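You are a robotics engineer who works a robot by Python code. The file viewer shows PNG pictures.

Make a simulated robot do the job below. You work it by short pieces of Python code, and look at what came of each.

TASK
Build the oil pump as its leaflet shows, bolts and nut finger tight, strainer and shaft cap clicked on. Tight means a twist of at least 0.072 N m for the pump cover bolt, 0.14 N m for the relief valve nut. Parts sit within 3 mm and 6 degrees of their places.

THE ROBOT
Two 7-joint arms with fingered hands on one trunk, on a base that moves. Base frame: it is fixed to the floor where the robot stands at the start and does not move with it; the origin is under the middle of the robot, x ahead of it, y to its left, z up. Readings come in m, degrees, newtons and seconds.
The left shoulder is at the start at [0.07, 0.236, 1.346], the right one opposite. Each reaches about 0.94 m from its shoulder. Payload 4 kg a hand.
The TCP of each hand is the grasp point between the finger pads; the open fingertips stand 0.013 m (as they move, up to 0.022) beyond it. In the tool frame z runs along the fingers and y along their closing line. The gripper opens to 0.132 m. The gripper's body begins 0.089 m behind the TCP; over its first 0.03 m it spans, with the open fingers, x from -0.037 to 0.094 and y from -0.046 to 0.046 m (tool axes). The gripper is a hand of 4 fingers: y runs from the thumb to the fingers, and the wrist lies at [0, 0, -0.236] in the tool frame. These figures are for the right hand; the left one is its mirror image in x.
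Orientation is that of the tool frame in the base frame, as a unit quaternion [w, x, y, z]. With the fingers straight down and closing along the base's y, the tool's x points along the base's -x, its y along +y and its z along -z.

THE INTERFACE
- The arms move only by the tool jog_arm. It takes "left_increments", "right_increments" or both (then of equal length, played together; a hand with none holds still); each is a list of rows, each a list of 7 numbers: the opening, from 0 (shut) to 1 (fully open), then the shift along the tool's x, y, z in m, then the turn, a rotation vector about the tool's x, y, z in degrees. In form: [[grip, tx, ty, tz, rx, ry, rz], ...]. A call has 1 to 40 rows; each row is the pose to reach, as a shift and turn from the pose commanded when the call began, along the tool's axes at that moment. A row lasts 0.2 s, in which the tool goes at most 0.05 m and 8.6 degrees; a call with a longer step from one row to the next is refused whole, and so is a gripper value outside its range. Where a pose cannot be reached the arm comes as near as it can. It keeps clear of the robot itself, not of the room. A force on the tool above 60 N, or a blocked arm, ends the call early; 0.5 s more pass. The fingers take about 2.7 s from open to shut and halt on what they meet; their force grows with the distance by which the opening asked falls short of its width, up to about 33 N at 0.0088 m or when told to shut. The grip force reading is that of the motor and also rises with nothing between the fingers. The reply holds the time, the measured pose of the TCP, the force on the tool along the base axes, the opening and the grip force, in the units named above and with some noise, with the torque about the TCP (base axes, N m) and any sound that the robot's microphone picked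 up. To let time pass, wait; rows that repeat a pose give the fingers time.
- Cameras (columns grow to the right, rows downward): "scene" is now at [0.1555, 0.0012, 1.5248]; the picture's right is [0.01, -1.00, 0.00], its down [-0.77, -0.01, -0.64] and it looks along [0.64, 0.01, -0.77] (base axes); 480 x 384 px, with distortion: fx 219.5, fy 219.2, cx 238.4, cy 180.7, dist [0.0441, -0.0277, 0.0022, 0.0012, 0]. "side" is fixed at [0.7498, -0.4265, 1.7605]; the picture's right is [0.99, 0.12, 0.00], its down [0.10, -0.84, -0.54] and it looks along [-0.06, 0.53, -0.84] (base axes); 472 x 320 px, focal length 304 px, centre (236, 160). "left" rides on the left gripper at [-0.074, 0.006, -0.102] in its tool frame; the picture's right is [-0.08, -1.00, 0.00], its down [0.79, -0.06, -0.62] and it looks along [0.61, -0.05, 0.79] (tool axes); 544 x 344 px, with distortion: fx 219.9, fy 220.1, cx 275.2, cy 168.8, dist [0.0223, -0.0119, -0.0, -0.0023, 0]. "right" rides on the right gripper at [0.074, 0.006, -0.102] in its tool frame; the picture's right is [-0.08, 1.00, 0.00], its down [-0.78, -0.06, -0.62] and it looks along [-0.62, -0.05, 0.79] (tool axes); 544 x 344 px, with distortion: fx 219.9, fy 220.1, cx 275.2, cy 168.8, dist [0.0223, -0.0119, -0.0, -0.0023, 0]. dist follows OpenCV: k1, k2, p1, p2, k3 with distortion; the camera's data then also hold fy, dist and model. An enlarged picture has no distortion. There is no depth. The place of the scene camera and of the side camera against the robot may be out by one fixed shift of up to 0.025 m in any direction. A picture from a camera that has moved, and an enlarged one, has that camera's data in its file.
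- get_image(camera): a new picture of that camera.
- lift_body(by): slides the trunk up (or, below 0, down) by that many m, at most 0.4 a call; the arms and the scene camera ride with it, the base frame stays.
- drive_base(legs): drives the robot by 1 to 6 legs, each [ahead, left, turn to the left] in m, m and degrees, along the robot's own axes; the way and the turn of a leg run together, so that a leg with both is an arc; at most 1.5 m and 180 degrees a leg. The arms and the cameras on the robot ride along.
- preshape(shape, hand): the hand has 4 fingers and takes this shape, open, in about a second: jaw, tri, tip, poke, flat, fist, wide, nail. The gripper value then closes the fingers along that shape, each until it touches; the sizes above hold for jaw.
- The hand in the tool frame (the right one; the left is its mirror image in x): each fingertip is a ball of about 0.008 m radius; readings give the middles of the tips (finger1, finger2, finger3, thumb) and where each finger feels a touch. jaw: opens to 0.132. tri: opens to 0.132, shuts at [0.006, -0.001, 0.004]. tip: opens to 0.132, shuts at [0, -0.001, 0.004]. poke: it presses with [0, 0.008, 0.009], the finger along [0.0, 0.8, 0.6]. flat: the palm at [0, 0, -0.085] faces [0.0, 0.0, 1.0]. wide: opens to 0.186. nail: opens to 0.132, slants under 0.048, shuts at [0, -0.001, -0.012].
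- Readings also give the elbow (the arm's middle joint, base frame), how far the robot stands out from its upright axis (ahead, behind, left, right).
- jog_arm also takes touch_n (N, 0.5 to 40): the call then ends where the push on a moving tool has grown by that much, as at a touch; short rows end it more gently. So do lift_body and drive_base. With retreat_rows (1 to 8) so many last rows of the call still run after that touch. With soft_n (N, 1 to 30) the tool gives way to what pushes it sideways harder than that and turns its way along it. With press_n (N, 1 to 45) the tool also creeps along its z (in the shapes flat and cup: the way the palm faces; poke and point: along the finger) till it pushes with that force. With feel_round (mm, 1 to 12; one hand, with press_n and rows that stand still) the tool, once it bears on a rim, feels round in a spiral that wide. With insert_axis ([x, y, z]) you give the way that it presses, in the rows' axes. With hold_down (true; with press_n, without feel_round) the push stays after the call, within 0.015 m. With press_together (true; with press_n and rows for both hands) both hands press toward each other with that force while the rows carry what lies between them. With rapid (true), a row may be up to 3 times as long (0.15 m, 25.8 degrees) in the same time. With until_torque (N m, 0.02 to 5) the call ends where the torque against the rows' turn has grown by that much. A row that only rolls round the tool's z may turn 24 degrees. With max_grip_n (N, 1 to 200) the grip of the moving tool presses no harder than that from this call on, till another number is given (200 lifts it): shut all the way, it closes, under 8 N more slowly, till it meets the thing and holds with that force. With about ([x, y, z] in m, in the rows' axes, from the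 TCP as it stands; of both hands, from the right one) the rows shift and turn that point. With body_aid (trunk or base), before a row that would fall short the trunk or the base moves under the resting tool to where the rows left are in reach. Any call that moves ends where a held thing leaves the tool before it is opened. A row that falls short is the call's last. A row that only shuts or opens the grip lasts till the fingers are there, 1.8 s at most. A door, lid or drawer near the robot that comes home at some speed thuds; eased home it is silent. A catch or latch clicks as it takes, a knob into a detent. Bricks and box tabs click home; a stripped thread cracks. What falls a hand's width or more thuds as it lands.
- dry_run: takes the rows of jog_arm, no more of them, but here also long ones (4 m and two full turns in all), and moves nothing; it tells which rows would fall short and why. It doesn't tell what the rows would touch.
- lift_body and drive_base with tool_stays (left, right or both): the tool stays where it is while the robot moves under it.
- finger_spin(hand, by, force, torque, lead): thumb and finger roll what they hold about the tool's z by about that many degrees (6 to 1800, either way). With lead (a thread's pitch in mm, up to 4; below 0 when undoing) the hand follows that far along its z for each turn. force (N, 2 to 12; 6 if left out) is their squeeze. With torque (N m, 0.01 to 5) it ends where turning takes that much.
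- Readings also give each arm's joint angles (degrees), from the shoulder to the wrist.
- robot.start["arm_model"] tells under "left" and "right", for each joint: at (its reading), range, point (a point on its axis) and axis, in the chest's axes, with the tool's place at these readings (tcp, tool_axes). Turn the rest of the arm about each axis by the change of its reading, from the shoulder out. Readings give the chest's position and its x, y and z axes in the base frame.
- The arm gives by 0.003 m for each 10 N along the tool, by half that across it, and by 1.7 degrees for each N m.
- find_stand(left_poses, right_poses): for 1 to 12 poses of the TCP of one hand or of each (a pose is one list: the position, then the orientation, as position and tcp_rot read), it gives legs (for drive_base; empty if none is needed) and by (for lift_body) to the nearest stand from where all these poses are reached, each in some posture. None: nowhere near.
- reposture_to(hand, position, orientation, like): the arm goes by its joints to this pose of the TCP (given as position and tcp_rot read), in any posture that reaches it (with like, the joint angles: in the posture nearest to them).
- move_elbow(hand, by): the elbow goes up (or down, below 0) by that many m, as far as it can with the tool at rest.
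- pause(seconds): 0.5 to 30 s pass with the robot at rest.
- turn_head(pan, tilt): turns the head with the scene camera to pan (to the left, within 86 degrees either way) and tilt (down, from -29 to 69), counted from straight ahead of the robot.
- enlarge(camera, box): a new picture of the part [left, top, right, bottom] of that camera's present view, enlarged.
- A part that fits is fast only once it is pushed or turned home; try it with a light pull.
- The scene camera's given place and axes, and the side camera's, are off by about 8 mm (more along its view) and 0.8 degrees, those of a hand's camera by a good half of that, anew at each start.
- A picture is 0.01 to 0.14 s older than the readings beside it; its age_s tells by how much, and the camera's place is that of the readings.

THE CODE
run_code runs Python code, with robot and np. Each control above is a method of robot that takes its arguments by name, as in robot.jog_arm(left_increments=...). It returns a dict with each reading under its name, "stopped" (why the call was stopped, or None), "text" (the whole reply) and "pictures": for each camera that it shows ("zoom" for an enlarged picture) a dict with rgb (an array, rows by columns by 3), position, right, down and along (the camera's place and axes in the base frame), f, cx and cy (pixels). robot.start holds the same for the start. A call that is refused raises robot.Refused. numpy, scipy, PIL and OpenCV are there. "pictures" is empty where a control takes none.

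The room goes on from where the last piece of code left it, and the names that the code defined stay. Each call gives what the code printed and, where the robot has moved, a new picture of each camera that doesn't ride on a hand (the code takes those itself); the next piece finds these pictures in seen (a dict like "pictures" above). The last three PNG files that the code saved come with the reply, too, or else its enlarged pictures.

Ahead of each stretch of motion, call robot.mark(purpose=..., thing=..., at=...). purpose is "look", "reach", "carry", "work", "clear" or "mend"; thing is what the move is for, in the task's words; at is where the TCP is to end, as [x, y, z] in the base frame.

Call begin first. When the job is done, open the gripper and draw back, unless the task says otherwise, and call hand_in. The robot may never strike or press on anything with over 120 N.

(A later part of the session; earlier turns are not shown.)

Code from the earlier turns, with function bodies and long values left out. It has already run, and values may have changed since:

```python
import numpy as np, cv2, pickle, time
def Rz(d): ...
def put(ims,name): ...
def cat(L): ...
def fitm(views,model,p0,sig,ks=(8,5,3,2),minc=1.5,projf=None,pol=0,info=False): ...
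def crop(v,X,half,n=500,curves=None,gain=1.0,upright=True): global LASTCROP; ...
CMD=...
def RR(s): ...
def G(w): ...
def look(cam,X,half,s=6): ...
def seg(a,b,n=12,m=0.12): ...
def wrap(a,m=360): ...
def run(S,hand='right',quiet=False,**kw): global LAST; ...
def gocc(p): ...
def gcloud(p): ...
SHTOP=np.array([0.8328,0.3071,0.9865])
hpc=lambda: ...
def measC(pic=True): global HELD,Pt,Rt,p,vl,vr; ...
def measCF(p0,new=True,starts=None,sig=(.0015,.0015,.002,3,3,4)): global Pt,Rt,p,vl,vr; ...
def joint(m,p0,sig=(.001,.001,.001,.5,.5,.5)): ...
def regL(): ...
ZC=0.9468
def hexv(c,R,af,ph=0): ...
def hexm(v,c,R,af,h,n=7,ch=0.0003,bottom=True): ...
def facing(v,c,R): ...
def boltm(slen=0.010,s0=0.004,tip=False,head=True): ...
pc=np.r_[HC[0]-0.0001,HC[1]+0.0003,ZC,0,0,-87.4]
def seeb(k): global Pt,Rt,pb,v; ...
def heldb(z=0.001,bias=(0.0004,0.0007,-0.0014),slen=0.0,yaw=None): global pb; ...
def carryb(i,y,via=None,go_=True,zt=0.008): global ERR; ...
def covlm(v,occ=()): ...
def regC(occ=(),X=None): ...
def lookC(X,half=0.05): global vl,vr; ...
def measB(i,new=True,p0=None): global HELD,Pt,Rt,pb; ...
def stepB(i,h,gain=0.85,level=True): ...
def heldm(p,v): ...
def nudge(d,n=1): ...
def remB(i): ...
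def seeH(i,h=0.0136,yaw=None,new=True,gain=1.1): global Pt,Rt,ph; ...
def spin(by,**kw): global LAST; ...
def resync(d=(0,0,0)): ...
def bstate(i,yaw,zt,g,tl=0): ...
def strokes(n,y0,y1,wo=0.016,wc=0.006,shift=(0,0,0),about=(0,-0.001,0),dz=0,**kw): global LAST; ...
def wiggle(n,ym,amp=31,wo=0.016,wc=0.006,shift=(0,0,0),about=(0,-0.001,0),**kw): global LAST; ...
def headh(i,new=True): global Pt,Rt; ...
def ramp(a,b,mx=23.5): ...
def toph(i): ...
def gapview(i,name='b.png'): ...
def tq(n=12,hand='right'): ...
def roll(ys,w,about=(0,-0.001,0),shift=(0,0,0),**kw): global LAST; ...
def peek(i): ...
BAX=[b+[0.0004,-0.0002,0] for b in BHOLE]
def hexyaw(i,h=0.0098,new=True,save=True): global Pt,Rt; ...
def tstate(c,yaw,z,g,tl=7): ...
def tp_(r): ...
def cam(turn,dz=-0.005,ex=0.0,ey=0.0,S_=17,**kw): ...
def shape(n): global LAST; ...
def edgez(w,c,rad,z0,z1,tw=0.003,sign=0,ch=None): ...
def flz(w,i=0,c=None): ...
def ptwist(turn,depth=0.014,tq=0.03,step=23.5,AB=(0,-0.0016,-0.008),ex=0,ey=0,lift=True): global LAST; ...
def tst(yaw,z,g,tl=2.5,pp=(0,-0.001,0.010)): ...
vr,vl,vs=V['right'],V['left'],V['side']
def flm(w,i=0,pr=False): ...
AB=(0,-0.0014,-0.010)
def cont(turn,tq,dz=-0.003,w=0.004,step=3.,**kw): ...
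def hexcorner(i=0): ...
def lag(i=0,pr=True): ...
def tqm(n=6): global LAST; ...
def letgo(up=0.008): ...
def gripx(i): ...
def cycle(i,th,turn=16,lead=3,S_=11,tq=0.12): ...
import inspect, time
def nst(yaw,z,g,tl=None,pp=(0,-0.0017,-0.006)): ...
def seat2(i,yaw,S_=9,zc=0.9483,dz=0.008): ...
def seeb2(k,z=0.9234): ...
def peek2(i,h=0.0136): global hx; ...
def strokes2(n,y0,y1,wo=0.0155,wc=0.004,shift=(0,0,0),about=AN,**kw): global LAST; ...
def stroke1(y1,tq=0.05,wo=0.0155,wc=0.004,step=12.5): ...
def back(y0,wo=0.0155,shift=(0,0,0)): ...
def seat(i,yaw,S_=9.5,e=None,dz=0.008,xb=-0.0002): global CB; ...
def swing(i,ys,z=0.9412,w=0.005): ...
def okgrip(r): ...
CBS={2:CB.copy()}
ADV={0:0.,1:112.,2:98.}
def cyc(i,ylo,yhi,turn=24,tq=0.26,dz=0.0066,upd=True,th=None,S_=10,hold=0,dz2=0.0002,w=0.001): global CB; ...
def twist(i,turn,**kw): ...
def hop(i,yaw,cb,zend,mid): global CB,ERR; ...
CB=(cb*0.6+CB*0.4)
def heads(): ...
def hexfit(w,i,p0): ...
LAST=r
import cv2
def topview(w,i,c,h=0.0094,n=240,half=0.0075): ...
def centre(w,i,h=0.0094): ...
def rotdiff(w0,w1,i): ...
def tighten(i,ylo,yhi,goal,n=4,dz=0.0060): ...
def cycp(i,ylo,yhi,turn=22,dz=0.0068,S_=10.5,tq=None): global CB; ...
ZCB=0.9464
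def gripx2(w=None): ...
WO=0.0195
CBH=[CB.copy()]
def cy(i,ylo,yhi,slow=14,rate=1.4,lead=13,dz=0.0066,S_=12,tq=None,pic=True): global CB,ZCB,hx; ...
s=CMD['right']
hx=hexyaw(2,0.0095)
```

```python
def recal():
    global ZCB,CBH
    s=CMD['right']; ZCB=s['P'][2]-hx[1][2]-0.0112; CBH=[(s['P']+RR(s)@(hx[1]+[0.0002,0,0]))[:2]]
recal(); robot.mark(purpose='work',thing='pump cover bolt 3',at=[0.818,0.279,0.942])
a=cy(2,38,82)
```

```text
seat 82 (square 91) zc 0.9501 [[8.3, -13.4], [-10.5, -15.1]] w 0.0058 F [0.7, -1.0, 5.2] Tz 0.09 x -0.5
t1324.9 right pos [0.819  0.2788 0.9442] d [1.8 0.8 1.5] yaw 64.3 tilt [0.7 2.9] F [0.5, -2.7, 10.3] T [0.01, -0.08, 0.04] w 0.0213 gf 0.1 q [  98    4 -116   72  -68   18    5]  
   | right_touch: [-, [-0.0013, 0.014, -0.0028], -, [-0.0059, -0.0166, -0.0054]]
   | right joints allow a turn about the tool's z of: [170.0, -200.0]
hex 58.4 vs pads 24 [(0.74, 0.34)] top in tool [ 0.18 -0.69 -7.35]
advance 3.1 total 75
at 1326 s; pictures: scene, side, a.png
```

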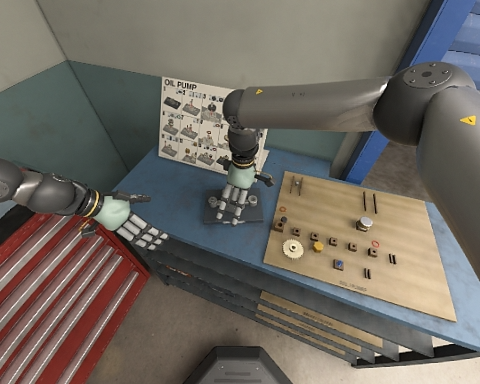

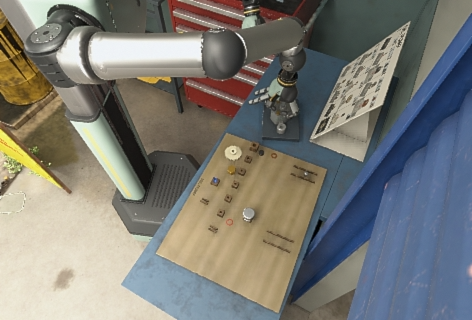

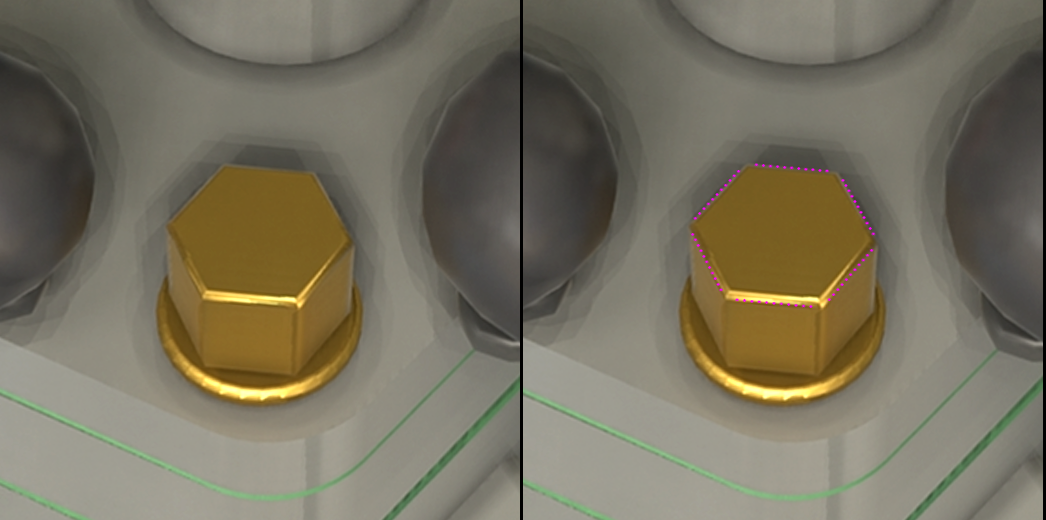

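```python
def offs():
    s=CMD['right']; return (s['P']+RR(s)@hx[1])-(BAX[CUR]+[0,0,0.0095])
CUR=2; off=offs(); print(off*1000); CBS[2]=CB.copy()
S,bad=hop(0,23,BAX[0][:2]+off[:2]*0.5+[-0.001,0.0005],0.9595+off[2],[0.852,0.282,0.998]); print(bad)
if not bad:
    robot.mark(purpose='work',thing='pump cover bolt 1',at=[0.865,0.309,0.942])
    r=run([dict(s,g=G(WO)) for s in S]); CUR=0; hx=hexyaw(0,0.0095); recal(); CB=CBH[0]; z=CMD['right']['P'][2]
    r=run([nst(23,z+(ZCB+0.002-z)*f,WO) for f in (0.2,0.6,0.9,1)],touch_n=4); hx=hexyaw(0,0.0095); recal(); swing(0,(23,10,0,-10,-20),w=0.005)
```

```text
[ 0.1054 -1.5427  3.5648]
10 every row is in reach
clearance: bC/finger 4.5 @0.2, bC/thumb 6.0 @0.2 | rows 10
[]
t1328.3 right pos [0.8635 0.3095 0.9609] d [ 0.5 -1.  -2.2] yaw 22.8 tilt [3.3 1.1] F [-0.3, 0.3, 0.1] T [-0.01, 0.03, 0.01] w 0.0201 gf 0.0 q [  96   -2 -113   56  -71   20   38]  
   | right joints allow a turn about the tool's z of: [140.0, -240.0]
hex 8.4 vs pads 15 [(0.77, 0.23)] top in tool [-0.81 -3.24  2.91]
t1329.6 right pos [0.8642 0.309  0.9495] d [ 0.2 -0.8 -1.5] yaw 22.9 tilt [3.3 1.1] F [0.2, -0.5, -0.4] T [-0.01, -0.02, -0.02] w 0.0201 gf 0.0 q [  94   -3 -114   55  -70   20   37]  
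   | right joints allow a turn about the tool's z of: [140.0, -230.0]
hex 8.3 vs pads 15 [(0.86, 0.23)] top in tool [-0.26 -1.37 -8.4 ]
23 {('tower', 'idle'): np.float64(4.9)}
10 {('tower', 'idle'): np.float64(2.1)}
0 {('tower', 'idle'): np.float64(6.3)}
-10 {}
-20 {}
at 1330 s; pictures: scene, side, a.png
```

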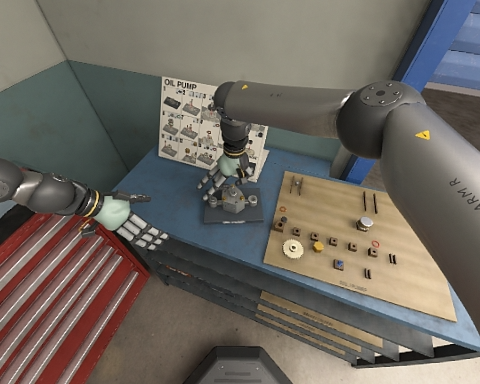

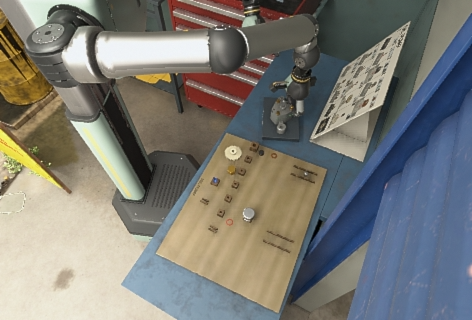

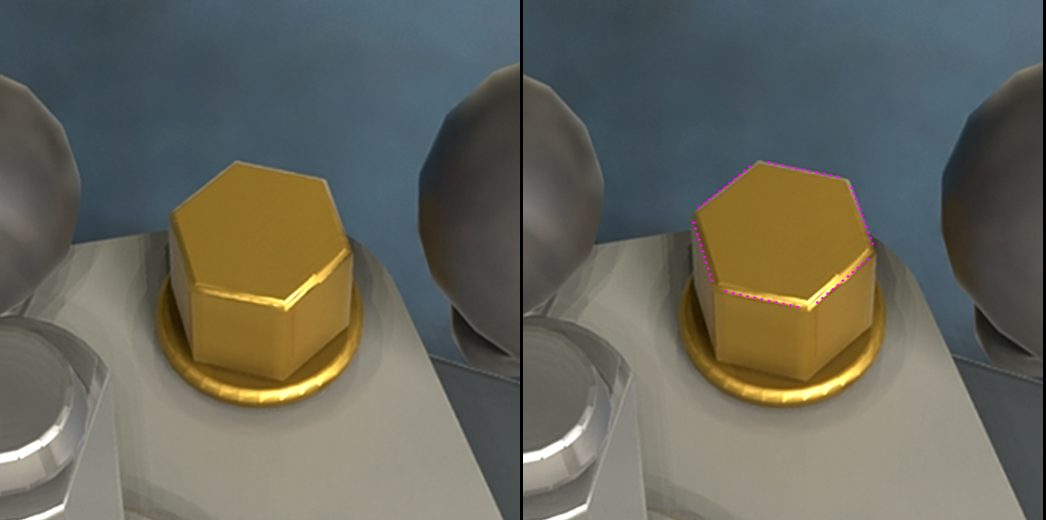

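```python
hA=hx
def allhex(ids=(0,1,2)):
    ims=[]; out={}
    lookC(pc[:3] if False else SHTOP*[1,1,0]+[0,0,ZC],0.055); regC()
    for i in ids:
        for w,nm in ((vr,'r'),(vl,'l')): ims.append(crop(w,BAX[i]+[0,0,0.006],0.012,330,gain=1.3))
        def mh(p,v):
            c=BAX[i]+[p[0],p[1],0.0093]; Vt=hexv(c,Rz(p[2]),0.0099); return cat([seg(Vt[k],Vt[k+1],11,.12) for k in range(6)])
        try:
            b=max((fitm([vr],mh,[dx,dy,y],(.002,.002,12),(18,10,6,4,3,2)) for y in (0,20,40) for dx,dy in ((0,0),(.001,0),(-.001,0),(0,.001),(0,-.001))),key=lambda x:x[1][0][0]); out[i]=b[0][2]%60; print(i,'hex %.1f'%out[i],b[1],np.round(b[0][:2]*1000,1),flm(vl,i)[:5])
        except Exception as ex: print(i,ex)
    put(ims,'a.png'); return out
o=allhex((1,2)); hx=hA
```

```text
reg [(0.25, 0.41)] [(0.43, 0.4)] ERR [ 0.4  0.5 -3.3] vs reading [ 0.1  1.4 -1.9]
1 hex 49.7 [(0.85, 0.33)] [0.9 0.4] [0.42 0.81 0.62  nan  nan]
2 hex 58.9 [(0.67, 0.34)] [-0.1  0.1] [1.12 0.95 1.03  nan  nan]
at 1330 s; pictures: a.png
```

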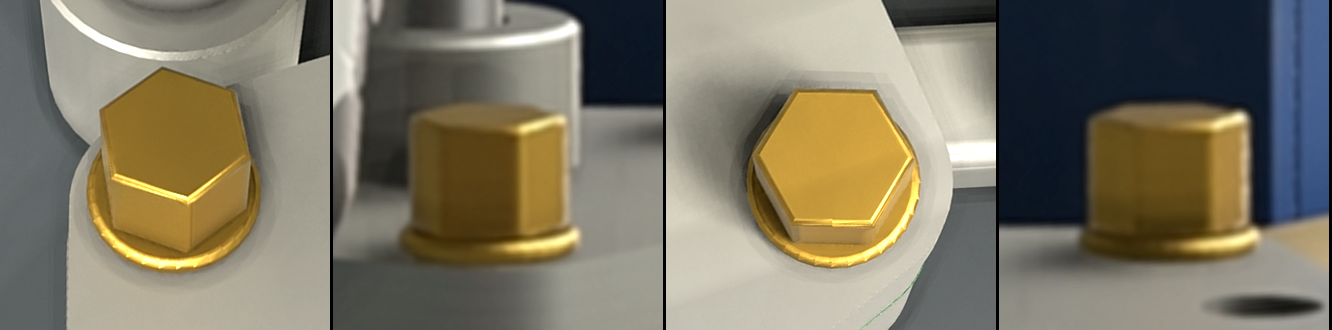

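```python
def rotdiff(w0,w1,i):
    a=topview(w0,i,BAX[i],0.0094,480,0.012); b=topview(w1,i,BAX[i],0.0094,480,0.012)
    gm=((a[...,0]-a[...,2])/(a.sum(2)+30)>0.17); P=w0['pos0']; d=(BAX[i]-P)[:2]; d/=np.linalg.norm(d); yy,xx=np.mgrid[:480,:480]; u=xx*d[0]-yy*d[1]; t=xx*d[1]+yy*d[0]
    far=gm&(u>u[gm].max()-215); c=(float(xx[far].mean()),float(yy[far].mean()))
    g=lambda im: cv2.GaussianBlur(((im[...,0]-im[...,2])+0.5*im[...,1]).astype(np.float32),(0,0),1.5)
    m=(np.hypot(xx-c[0],yy-c[1])<128).astype(np.uint8)
    W=np.eye(2,3,dtype=np.float32); cc,W=cv2.findTransformECC(g(a),g(b),W,cv2.MOTION_EUCLIDEAN,(3,200,1e-7),m,1)
    return round(float(cc),4),round(float(-np.degrees(np.arctan2(W[1,0],W[0,0]))),2),np.round((W[:,:2]@c+W[:,2]-c)*0.05,2)
H0=heads(); t0=time.time(); r=run([CMD['right']]*40); print('wall',time.time()-t0); H1=heads()
for i in range(3): print(i,rotdiff(H0[i],H1[i],i))
```

```text
t1337.8 right pos [0.8638 0.3092 0.9495] d [-0.2 -0.6 -1.5] yaw 22.9 tilt [3.3 1.1] F [-1.0, 0.7, -0.4] T [0.02, -0.01, 0.01] w 0.0201 gf 0.0 q [  94   -3 -113   55  -70   20   38]  
   | left_mean force: [0.05, -0.03, 0.03]
   | right_mean force: [0.06, 0.09, 0.06]
   | right joints allow a turn about the tool's z of: [140.0, -230.0]
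wall 3.937486410140991
0 (0.9984, -0.09, array([0.  , 0.03]))
1 (0.9974, 0.1, array([0.03, 0.05]))
2 (0.9991, -0.18, array([0.03, 0.02]))
at 1338 s; pictures: scene, side, 10477_zoom.png, 10479_zoom.png, 10480_zoom.png
```

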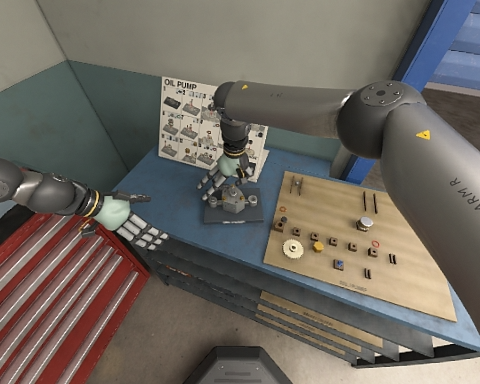

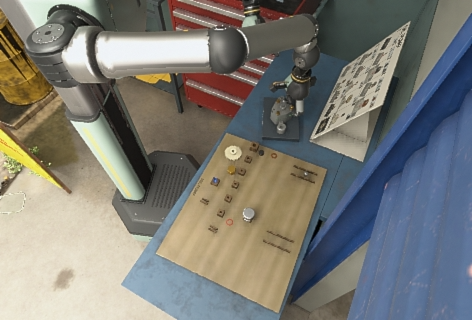

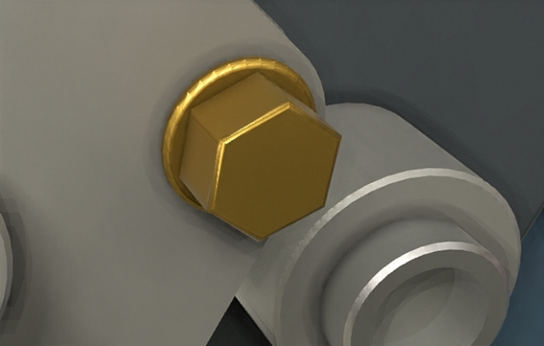

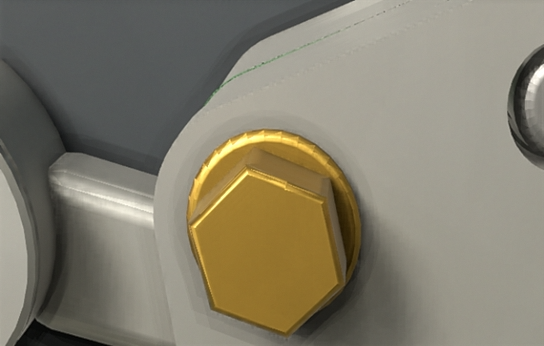

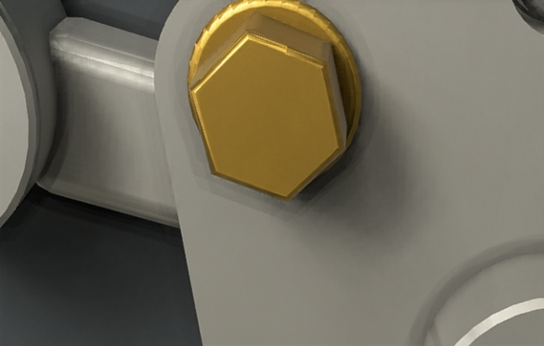

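```python
ADV[0]=-61.; hx=hA; recal()
def tighten(i,ylo,yhi,n=4,**kw):
    for k in range(n):
        a=cy(i,ylo,yhi,**kw)
        if a is None or a<5: break
    return a
a=tighten(0,-26,30,n=3,slow=14,rate=4.5,lead=13,S_=11,dz=0.0064)
```

```text
seat 30 (square 38) zc 0.9484 [[7.2, -13.7], [-8.6, -16.0]] w 0.0053 F [-0.8, 1.6, 5.7] Tz -0.01 x -0.0
t1344.1 right pos [0.8652 0.3086 0.9441] d [ 1.2 -1.4  2.7] yaw 11.4 tilt [3.1 1.5] F [0.8, -1.5, 8.2] T [-0.04, 0.0, -0.05] w 0.0216 gf 0.1 q [  92   -3 -111   52  -72   18   46]  
   | right joints allow a turn about the tool's z of: [130.0, -250.0]
hex 47.2 vs pads 6 [(0.7, 0.19)] top in tool [-1.03 -2.59 -8.79]
advance 21.2 total -40
seat 17 (square 17) zc 0.9486 [[6.9, -14.3], [-9.4, -16.6]] w 0.0057 F [-0.3, 0.4, 8.6] Tz 0.0 x 0.7
t1351.2 right pos [0.8635 0.3081 0.9427] d [-1.2 -1.4 -0.1] yaw -9.6 tilt [3.3 1. ] F [-0.6, -1.8, 11.2] T [-0.12, 0.07, -0.01] w 0.0211 gf 0.0 q [  93   -2 -111   54  -72   17   68]  
   | right_touch: [-, [0.0021, 0.0125, -0.0034], -, [0.0016, -0.0147, -0.005]]
   | right joints allow a turn about the tool's z of: [110.0, -270.0]
hex 28.8 vs pads 9 [(0.68, 0.27)] top in tool [-1.56 -1.46 -7.34]
advance 18.4 total -21
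seat -1 (square -1) zc 0.9481 [[7.7, -13.4], [-10.0, -14.8]] w 0.0058 F [0.7, -0.5, 8.6] Tz -0.01 x -0.7
t1358.3 right pos [0.8657 0.3095 0.9435] d [-0.8  0.1  1.1] yaw -25.8 tilt [ 3.3 -0.2] F [-0.8, -2.4, 8.0] T [-0.08, 0.03, 0.03] w 0.0201 gf 0.0 q [  91   -2 -106   54  -74   12   83]  
   | right_touch: [-, -, -, [0.0011, -0.0148, -0.0062]]
   | right joints allow a turn about the tool's z of: [90.0, -280.0]
hex 22.6 vs pads 19 [(0.5, 0.32)] top in tool [  1.77  -1.48 -10.46]
advance 6.1 total -15
at 1359 s; pictures: scene, side, a.png
```

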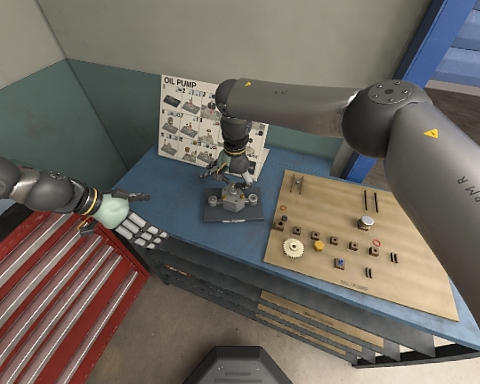

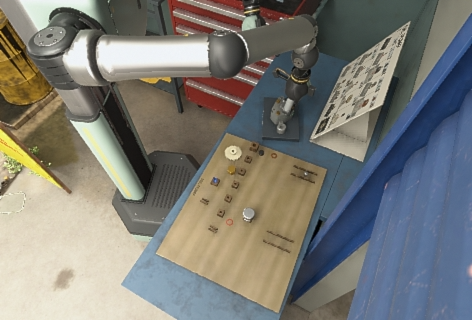

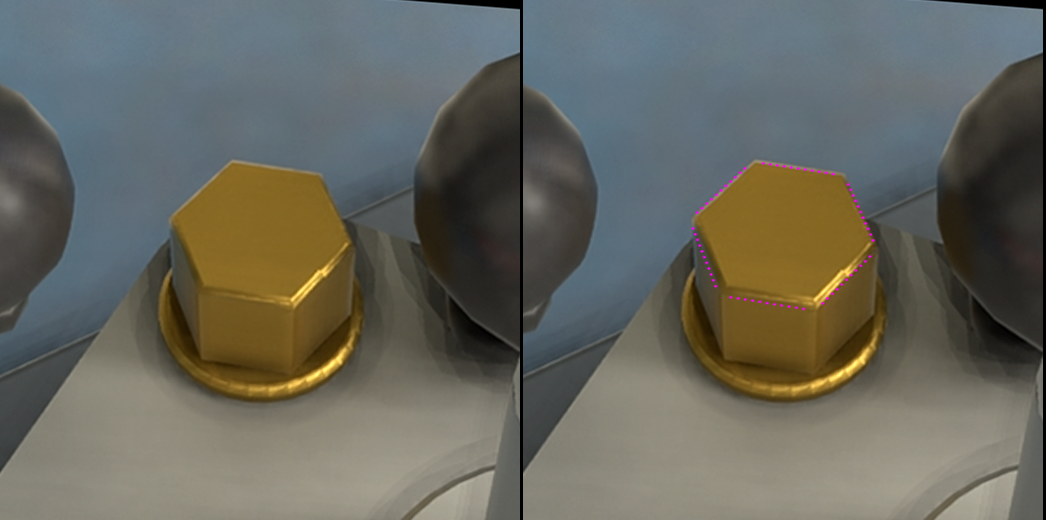

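```python
hA=hx; o=allhex((1,2)); hx=hA
```

```text
reg [(0.28, 0.4)] [(0.58, 0.33)] ERR [ 0.1  0.5 -4. ] vs reading [ 0.   0.5 -0.8]
1 hex 53.7 [(0.59, 0.26)] [0.9 0.5] [ 0.49  0.73  0.61 -0.02  0.63]
2 hex 5.5 [(0.67, 0.35)] [-0.2 -0.4] [ 1.25  0.92  1.08 -0.02  1.1 ]
at 1359 s; pictures: a.png
```

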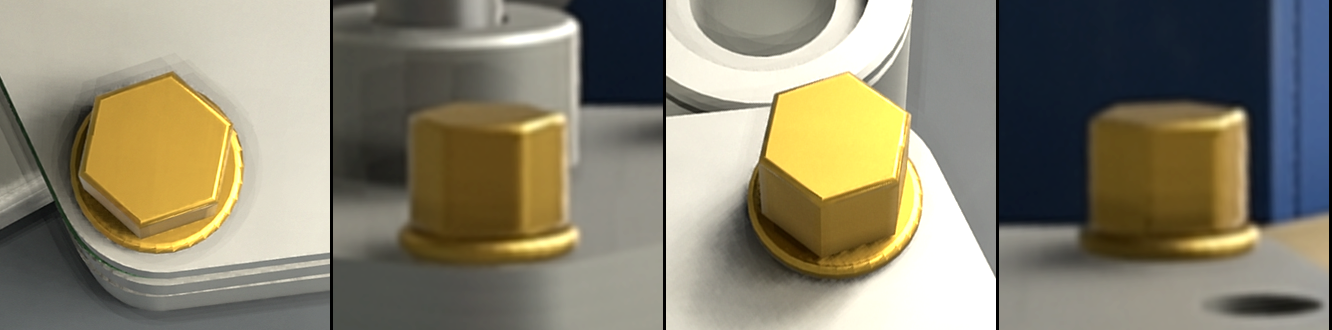

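```python
a=cy(0,-33,30,slow=16,rate=0.8,lead=9,S_=12,dz=0.0058); hA=hx; o=allhex((1,2)); hx=hA
```

```text
seat -7 (square -7) zc 0.9492 [[7.9, -12.3], [-11.0, -15.0]] w 0.0056 F [-1.3, -1.0, 5.3] Tz -0.01 x 1.2
t1368.8 right pos [0.863 0.31  0.944] d [-1.9  0.3  1.3] yaw -32.5 tilt [ 3.4 -0.4] F [-3.2, -1.3, 8.8] T [-0.16, 0.04, -0.04] w 0.0207 gf 0.0 q [  92   -1 -108   56  -73   13   92]  
   | right_touch: [-, -, -, [-0.0001, -0.0208, -0.0061]]
   | right joints allow a turn about the tool's z of: [90.0, -290.0]
hex 3.7 vs pads 6 [(0.52, 0.37)] top in tool [-0.72 -1.34 -9.31]
advance 19.0 total 4
reg [(0.31, 0.47)] [(0.54, 0.32)] ERR [ 0.   0.9 -4.4] vs reading [ 0.5  0.8 -1.3]
1 hex 54.8 [(0.58, 0.26)] [0.8 0.5] [ 0.47  0.75  0.61 -0.01  0.62]
2 hex 7.4 [(0.71, 0.28)] [-0.2 -0.3] [ 1.01  0.82  0.91 -0.01  0.92]
at 1370 s; pictures: scene, side, a.png
```

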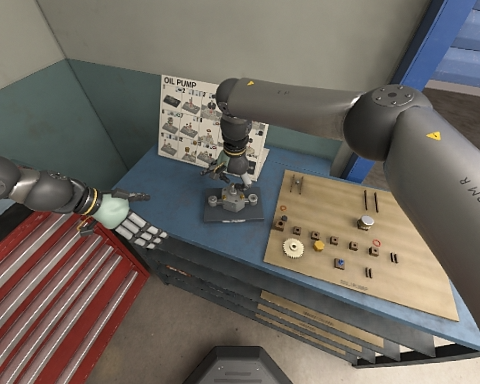

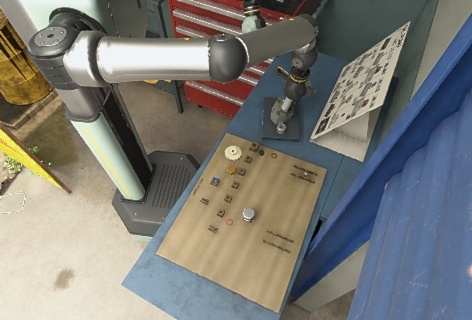

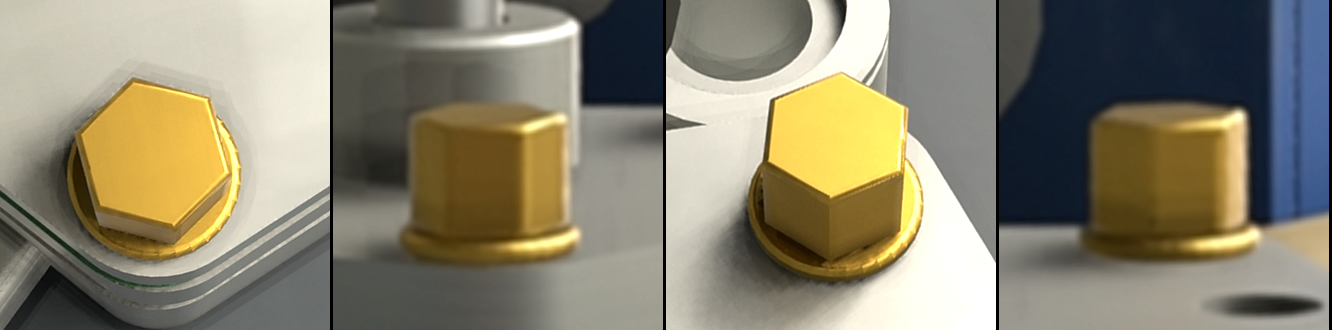

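```python
def slow(i,ylo,yhi,gain,rate=0.85,lead=8,dz=0.0058,S_=12,chunk=24):
    global CB,hx,ZCB
    sq=(hx[0]+30)%60; sq=float(max(t for t in sq+60*np.arange(-4,5) if t<=yhi+10)); th=min(sq,yhi); h0=hx[0]
    s=CMD['right']; CBH.append((s['P']+RR(s)@(hx[1]+[0.0002,0,0]))[:2]); CB=np.average(CBH[-3:],axis=0,weights=[1,1,2][-len(CBH[-3:]):])
    ZCB=0.6*ZCB+0.4*(s['P'][2]-hx[1][2]-0.0110)
    zc=ZCB; y0=s['yaw']; n=max(1,int(np.ceil(abs(th-y0)/8.3))); z0=s['P'][2]
    S=[nst(y0+(th-y0)*f,max(min(z0,zc+0.005),zc+0.002) if f<1 else zc+0.001,WO) for f in np.linspace(0,1,n+1)[1:]]
    S+=[nst(th,z,g) for z,g in ((zc,0.014),(zc,0.008),(zc-0.0003,0.0045),(zc-0.001,0.0045),(zc-dz*0.45,0.0045),(zc-dz*0.8,0.0045),(zc-dz,0.0045),(zc-dz,0.0045))]
    r=run(S,max_grip_n=9.5,quiet=True); z=zc-dz; y=th; yend=max(sq-gain-7,ylo); ok=True; first=True
    while True:
        f=np.array(r['right_fingertips']); F=r['right_ft_force']; x=gripx2()
        print('yaw %.0f'%y,np.round(f[[1,3],1:]*1000,1).tolist(),'w',r['right_grip_width'],'F',F,'Tz',r['right_ft_torque'][2],'x %.1f'%(x*1000),'idle z',np.round(f[[0,2],2]*1000))
        if r['stopped'] or abs(f[1][2]-f[3][2]-0.0012)>0.003 or f[1][2]<-0.0165 or r['right_grip_width']<0.0012 or F[2]>16 or abs(x)>0.003: print('GRIP NOT OK'); ok=False; break
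        if y<=yend+0.5: break
        z+=float(np.clip((F[2]-(6 if first else 3.5))*0.0003,-0.0012,0.0012)); CB=CB+RR(CMD['right'])[:2,0]*float(np.clip((x+0.0002)*0.5,-0.0008,0.0008))
        ys=[]
        if first: y1=min(sq-lead,th-1); ys=[th-1]+(list(np.linspace(th-1,y1,int(np.ceil((th-1-y1)/4))+1)[1:]) if th-1-y1>0.1 else []); y=y1
        k=int(np.ceil((y-yend)/chunk)); y2=y-(y-yend)/max(k,1); ys+=list(np.linspace(y,y2,max(1,int(round((y-y2)/rate)))+1)[1:]); y=y2; first=False
        last=y<=yend+0.5; r=run([nst(a,z,0.0) for a in ys]+([nst(y,z,WO)] if last else []),max_grip_n=S_,quiet=True)
        if last and not r['stopped']: break
    s=CMD['right']; up=max(ZCB+0.0025-s['P'][2],0.002); r=run([dict(s,g=G(WO),P=s['P']+[0,0,up*f]) for f in ((0.55,1) if ok else (0.2,0.55,1))],quiet=True)
    hx=hexyaw(i,h=0.0095); exp=sq-CMD['right']['yaw']-7; a=exp+wrap(h0-hx[0]-exp+8,60)-8; ADV[i]+=a; print('advance %.1f total %.0f'%(a,ADV[i])); return a
a=slow(0,-24,30,52); hA=hx; o=allhex((1,2)); hx=hA; hexyaw(0,0.0095)
```

```text
yaw 30 [[8.6, -13.0], [-10.7, -14.3]] w 0.0069 F [-0.1, -1.3, 5.8] Tz 0.03 x 0.6 idle z [-0. -0.]
yaw 9 [[5.9, -12.8], [-8.8, -14.8]] w 0.0031 F [-0.6, -0.5, 7.3] Tz 0.03 x -0.9 idle z [4. 4.]
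yaw -7 [[6.6, -12.0], [-8.6, -14.2]] w 0.0019 F [-0.1, 0.1, 1.3] Tz 0.06 x 1.2 idle z [4. 4.]
hex 15.8 vs pads 10 [(0.55, 0.23)] top in tool [-1.13 -1.51 -8.32]
advance 47.9 total 52
reg [(0.28, 0.52)] [(0.57, 0.34)] ERR [-0.3  1.2 -3.9] vs reading [ 0.7  0.5 -1.4]
1 hex 55.8 [(0.58, 0.3)] [0.9 0.5] [ 0.56  0.68  0.62 -0.02  0.64]
2 hex 10.6 [(0.8, 0.29)] [-0.  -0.4] [ 0.66  0.68  0.67 -0.02  0.69]
hex 14.7 vs pads 9 [(0.55, 0.25)] top in tool [-1.13 -1.52 -8.32]
at 1389 s; pictures: scene, side, a.png
```

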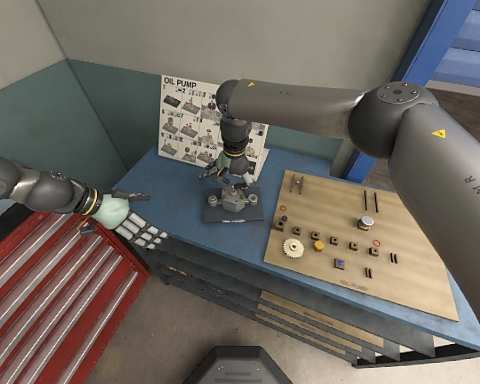

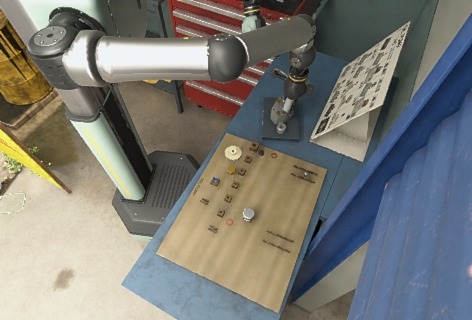

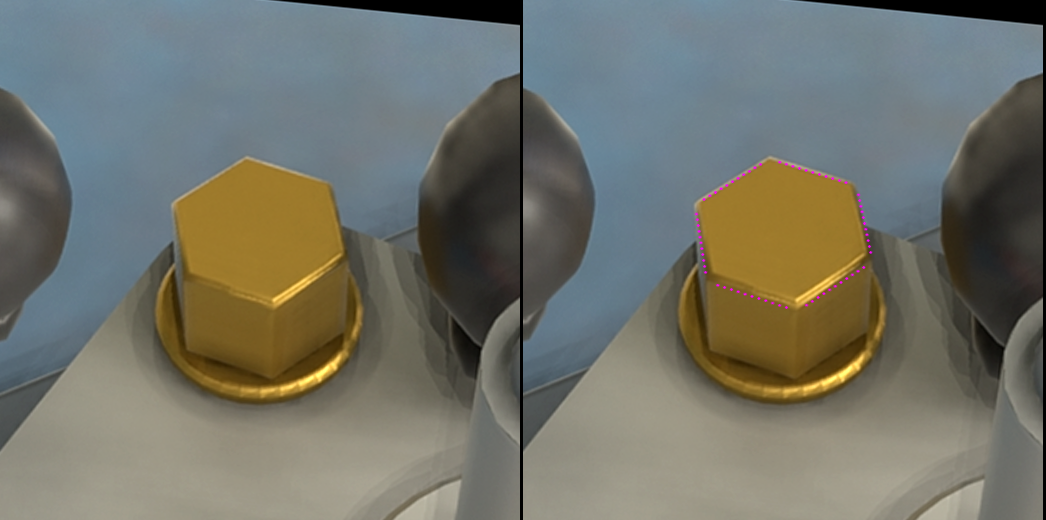

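```python
ADV[2]=63.; ADV[1]=135.; CUR=0; off=offs(); CBS[0]=CB.copy(); print(off*1000)
S,bad=hop(2,90,BAX[2][:2]+np.array([-0.0003,-0.0005])+off[:2]*0.3,0.9595+off[2],[0.850,0.280,0.998]); print(bad)
if not bad:
    robot.mark(purpose='work',thing='pump cover bolt 3',at=[0.818,0.279,0.942])
    r=run([dict(s,g=G(WO)) for s in S]); CUR=2; hx=hexyaw(2,0.0095); recal(); CB=CBH[0]; z=CMD['right']['P'][2]
    r=run([nst(90,z+(ZCB+0.002-z)*f,WO) for f in (0.2,0.6,0.9,1)],touch_n=4); hx=hexyaw(2,0.0095); recal()
    if not r['stopped']: a=slow(2,30,91,70,rate=0.8)
```

```text
[ 0.3122 -1.5196  3.9378]
19 every row is in reach
clearance: bA/thumb 4.6 @0.2, bA/finger 5.3 @0.2, covr/thumb 7.2 @0.2 | rows 19
[]
t1393.4 right pos [0.8177 0.2787 0.9614] d [ 1.9  0.7 -2. ] yaw 90.1 tilt [-0.2  3.3] F [-0.3, 0.6, 0.0] T [0.01, 0.0, 0.02] w 0.0201 gf 0.2 q [ 107    0 -128   76  -58   28  -13]  
   | right joints allow a turn about the tool's z of: [200.0, -170.0]
hex 10.7 vs pads 11 [(0.68, 0.3)] top in tool [-0.36 -1.54  3.51]
t1394.5 right pos [0.8152 0.2782 0.948 ] d [ 0.2  0.  -2.7] yaw 90.1 tilt [-0.2  3.3] F [0.0, 0.3, 0.0] T [-0.02, 0.0, -0.02] w 0.0201 gf 0.2 q [ 106    0 -128   76  -57   27  -13]  
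   | right joints allow a turn about the tool's z of: [200.0, -170.0]
hex 10.6 vs pads 11 [(0.83, 0.21)] top in tool [-0.98 -2.44 -9.97]
yaw 91 [[5.3, -15.9], [-13.1, -13.2]] w 0.0059 F [1.1, 1.3, 15.0] Tz 0.07 x 4.5 idle z [-0. -1.]
GRIP NOT OK
hex 13.9 vs pads 13 [(0.56, 0.31)] top in tool [ 0.33 -3.41 -9.03]
advance -3.3 total 60
at 1399 s; pictures: scene, side, a.png
```

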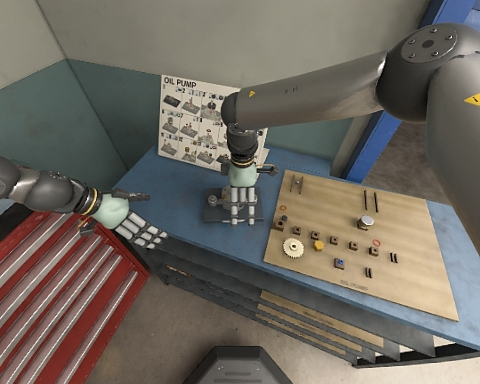

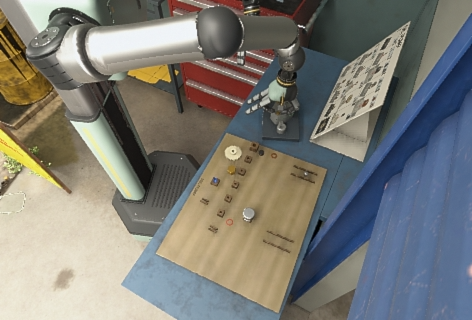

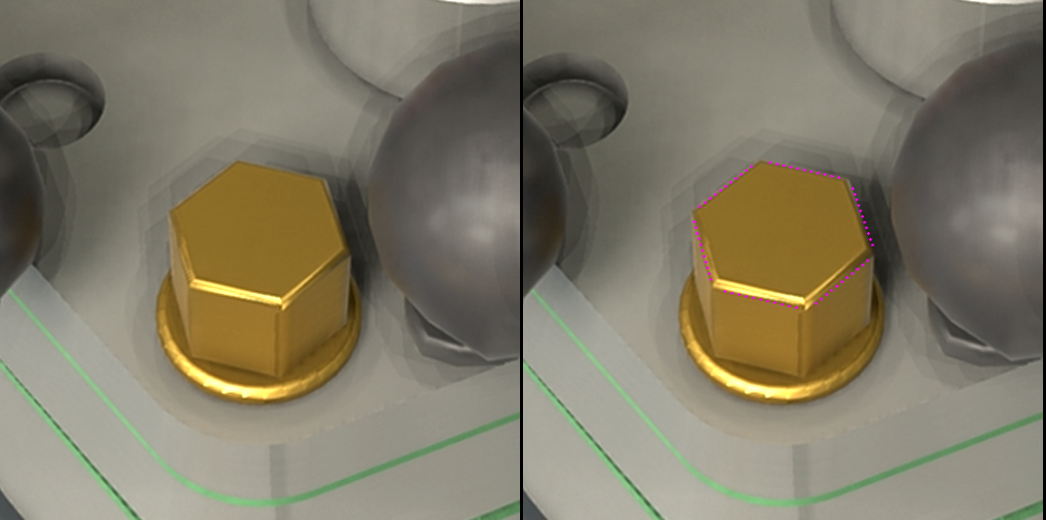

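```python
hx=(hx[0],hx[1]+[0,-0.0002,0.0005]); recal(); a=slow(2,30,96,70,rate=0.8,dz=0.0054)
```

```text
yaw 96 [[8.5, -12.6], [-10.0, -15.2]] w 0.005 F [-0.9, -0.7, 3.1] Tz 0.01 x 0.5 idle z [-0. -1.]
yaw 73 [[7.0, -14.1], [-7.8, -15.6]] w 0.0035 F [-2.9, -0.2, 4.1] Tz 0.09 x 0.2 idle z [3. 4.]
yaw 52 [[7.5, -12.9], [-9.1, -15.0]] w 0.0032 F [-2.3, -0.3, 4.9] Tz 0.16 x 0.9 idle z [3. 4.]
t1419.3 right pos [0.8307 0.2773 0.9458] d [0. 0. 0.] yaw 36.2 tilt [2.9 1.5] F [11.8, -2.3, 2.0] T [-0.02, 0.09, 0.04] w 0.0001 gf 12.2 q [  98    6 -115   73  -66   17   32] STOP: stopped in row 20 (right hand): the held thing left the tool; the commanded pose is now the measured one
   | right joints allow a turn about the tool's z of: [150.0, -220.0]
   | stopped in row 20 (right hand): the held thing left the tool; the commanded pose is now the measured one
Traceback (most recent call last):
  File "code486", line 1, in <module>
    hx=(hx[0],hx[1]+[0,-0.0002,0.0005]); recal(); a=slow(2,30,96,70,rate=0.8,dz=0.0054)
                                                    ~~~~^^^^^^^^^^^^^^^^^^^^^^^^^^^^^^^
  File "code484", line 11, in slow
    f=np.array(r['right_fingertips']); F=r['right_ft_force']; x=gripx2()
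                                                                ~~~~~~^^
  File "code471", line 7, in gripx2
    rows=np.where(g.sum(1)>20)[0]; return xs[rows[-1]]-0.0065
                                             ~~~~^^^^
IndexError: index -1 is out of bounds for axis 0 with size 0
at 1419 s; pictures: scene, side, 10664_zoom.png, 10667_zoom.png, 10670_zoom.png
```

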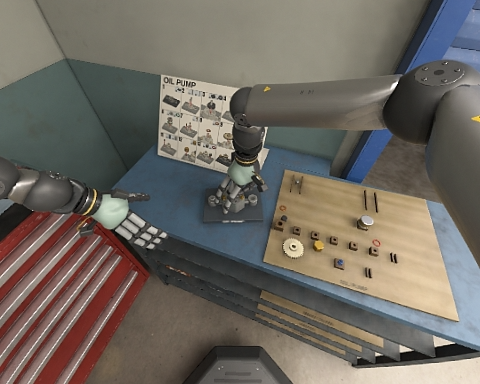

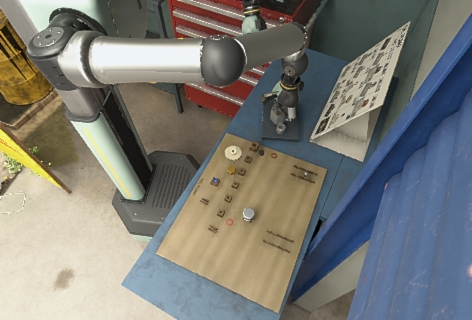

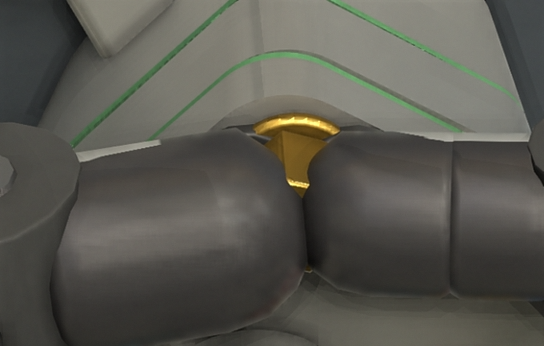

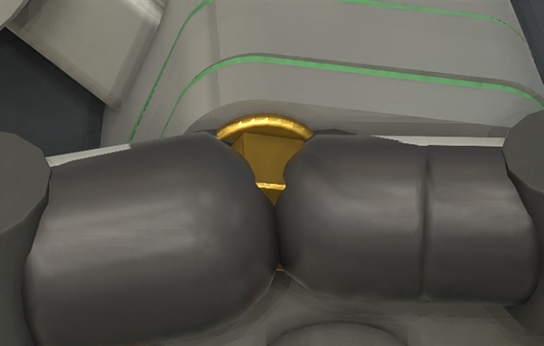

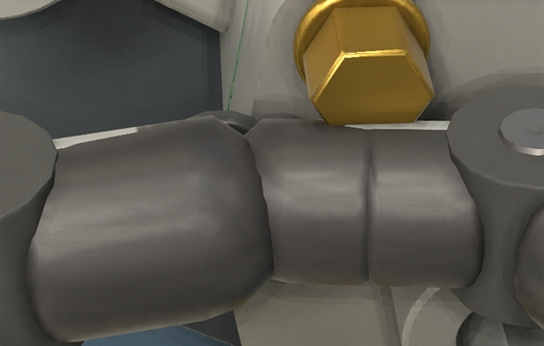

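```python
print(CMD['right']); print(LAST['right_fingertips'],LAST.get('right_touch'))
X=np.array([0.825,0.285,0.955]); wr=look('right',X,0.04,s=4); wl=look('left',X,0.04,s=4)
put([crop(wr,X,0.04,650,gain=1.3),crop(wl,X,0.04,650,gain=1.5)],'a.png')
```

```text
{'P': array([0.8307, 0.2773, 0.9458]), 'yaw': 36.240845266920616, 'tilt': array([2.8716, 1.5426, 0.0128]), 'g': 0.1477272727272727}
[[0.0234, 0.0788, 0.0028], [0.0007, 0.002, -0.013], [-0.0235, 0.0783, 0.0038], [-0.0006, -0.0087, -0.0156]] None
at 1419 s; pictures: a.png
```

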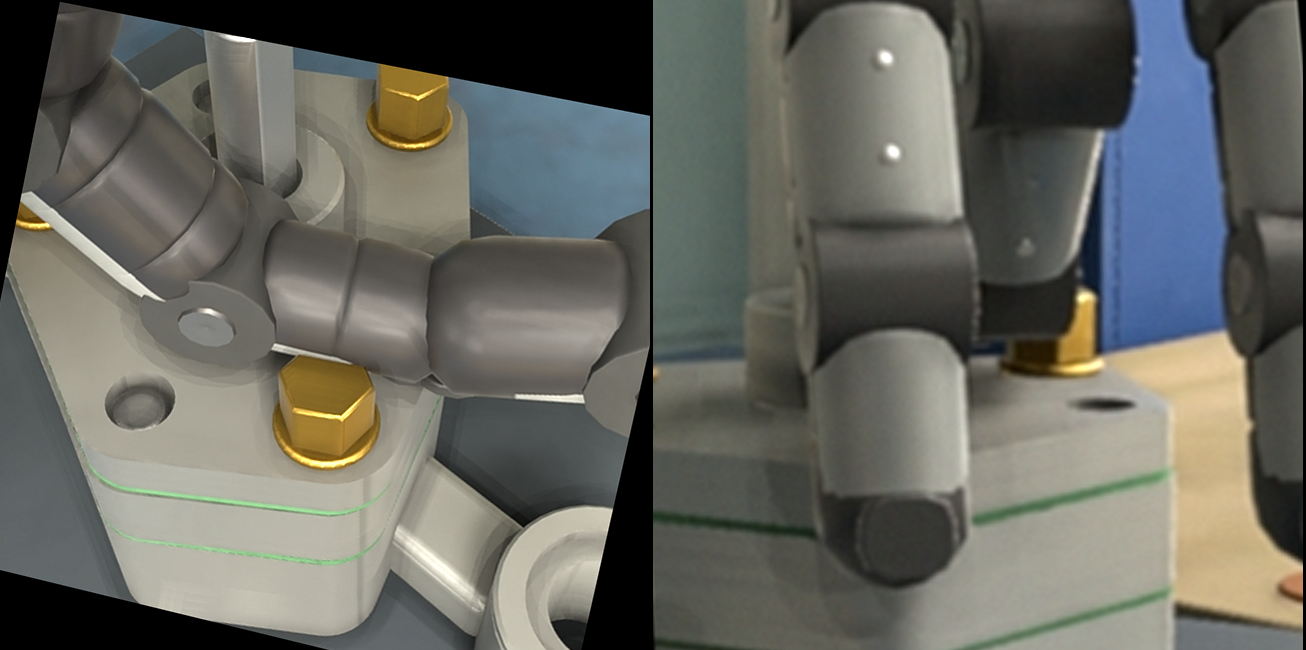

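```python
robot.mark(purpose='mend',thing='pump cover bolt 3',at=[0.818,0.279,0.962])
s=dict(CMD['right'],g=G(0.003)); P=s['P']
S=[dict(s,P=P+[0,-0.0005,0.004]),dict(s,P=P+[0,-0.001,0.010]),dict(s,P=P+[-0.002,-0.002,0.016]),dict(s,P=P+[-0.007,-0.001,0.019],yaw=42,g=G(0.012)),dict(nst(49,0.9645,WO)),dict(nst(55,0.963,WO))]
r=run(S); hx=hexyaw(2,0.0095); hC=hx; im=np.array(__import__('PIL.Image',fromlist=['x']).open('a.png'))[:,:520]; o=allhex((0,1)); hx=hC; put([im],'b.png')
```

```text
t1420.8 right pos [0.8137 0.2782 0.9626] d [-4.4 -0.4 -0.4] yaw 55.2 tilt [2.1 3.1] F [1.2, 0.7, -0.1] T [-0.01, 0.01, 0.02] w 0.0182 gf 0.0 q [ 102    6 -117   77  -66   21   17]  
   | right joints allow a turn about the tool's z of: [160.0, -210.0]
hex 32.0 vs pads 7 [(0.59, 0.33)] top in tool [-0.31 -3.68  4.57]
reg [(0.2, 0.71)] [(0.54, 0.33)] ERR [-3.3  2.2 -1.7] vs reading [ 1.1  2.6 -1.3]
0 hex 18.5 [(0.76, 0.22)] [ 0.  -0.1] [ 0.31  0.47  0.39 -0.04  0.43]
1 hex 59.8 [(0.79, 0.3)] [0.9 0.7] [ 0.84  0.52  0.68 -0.04  0.72]
at 1421 s; pictures: scene, side, a.png, b.png
```

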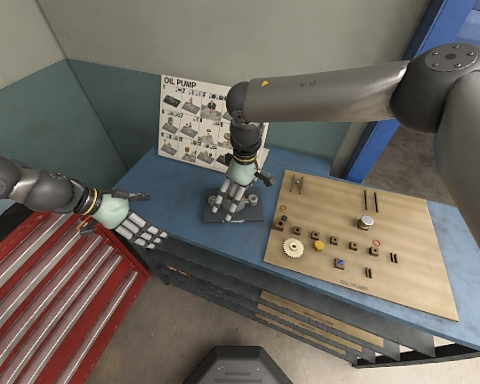

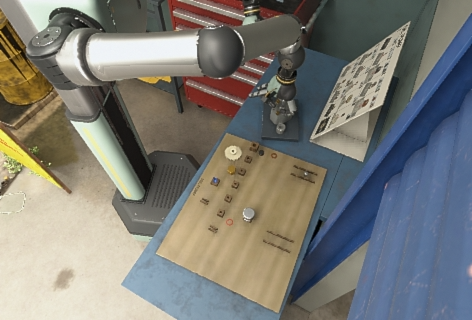

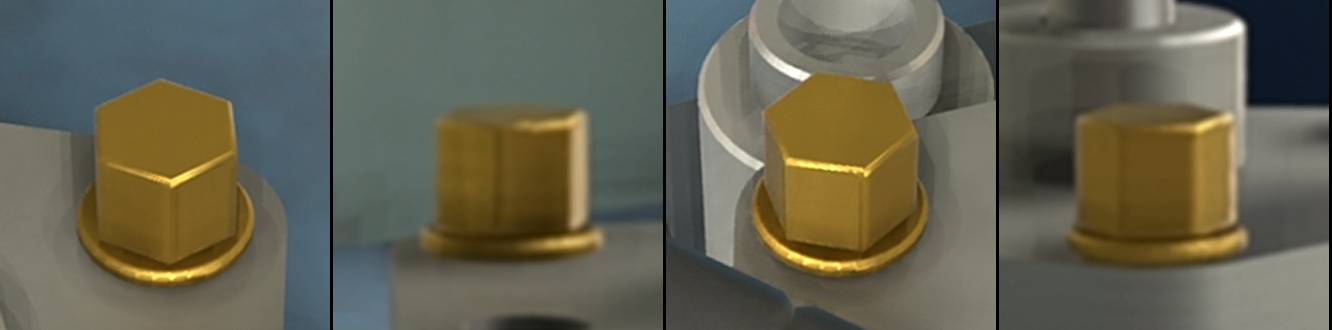

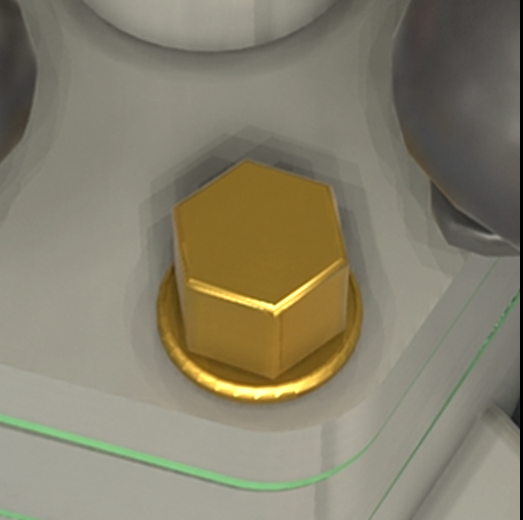

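```python
ADV={0:131.,1:131.,2:102.}; robot.mark(purpose='work',thing='pump cover bolt 3',at=[0.818,0.279,0.942])
recal(); CB=CBH[0]; z=CMD['right']['P'][2]
r=run([nst(55+7*f,z+(ZCB+0.002-z)*f,WO) for f in (0.15,0.55,0.9,1)],touch_n=4); hx=hexyaw(2,0.0095); hx=(hx[0],hx[1]+[0,-0.0003,0.0003]); recal()
if not r['stopped']: a=slow(2,36,90,20,rate=0.65,dz=0.0056,chunk=20)
```

```text
t1421.9 right pos [0.8157 0.2794 0.9492] d [-3.4  1.7 -0. ] yaw 62.2 tilt [1.6 3.1] F [-0.3, -1.0, -0.5] T [-0.02, 0.0, -0.02] w 0.0186 gf 0.1 q [ 101    4 -119   75  -65   21   10]  
   | right joints allow a turn about the tool's z of: [170.0, -200.0]
hex 36.0 vs pads 4 [(0.71, 0.38)] top in tool [ 0.56 -1.35 -8.7 ]
yaw 66 [[8.3, -13.3], [-10.6, -15.2]] w 0.006 F [-1.1, -0.5, 9.4] Tz 0.01 x -0.3 idle z [2. 4.]
t1431.9 right pos [0.8138 0.2678 0.9417] d [0. 0. 0.] yaw 40.2 tilt [2.8 2.1] F [-0.9, -14.0, 7.3] T [0.14, -0.01, -0.02] w 0.0 gf 11.4 q [  98    8 -115   78  -66   16   30] STOP: stopped in row 32 (right hand): the held thing left the tool; the commanded pose is now the measured one
   | right joints allow a turn about the tool's z of: [150.0, -220.0]
   | stopped in row 32 (right hand): the held thing left the tool; the commanded pose is now the measured one
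Traceback (most recent call last):
  File "code489", line 4, in <module>
    if not r['stopped']: a=slow(2,36,90,20,rate=0.65,dz=0.0056,chunk=20)
                           ~~~~^^^^^^^^^^^^^^^^^^^^^^^^^^^^^^^^^^^^^^^^^
  File "code484", line 11, in slow
    f=np.array(r['right_fingertips']); F=r['right_ft_force']; x=gripx2()
                                                                ~~~~~~^^
  File "code471", line 7, in gripx2
    rows=np.where(g.sum(1)>20)[0]; return xs[rows[-1]]-0.0065
                                             ~~~~^^^^
IndexError: index -1 is out of bounds for axis 0 with size 0
at 1432 s; pictures: scene, side, a.png
```

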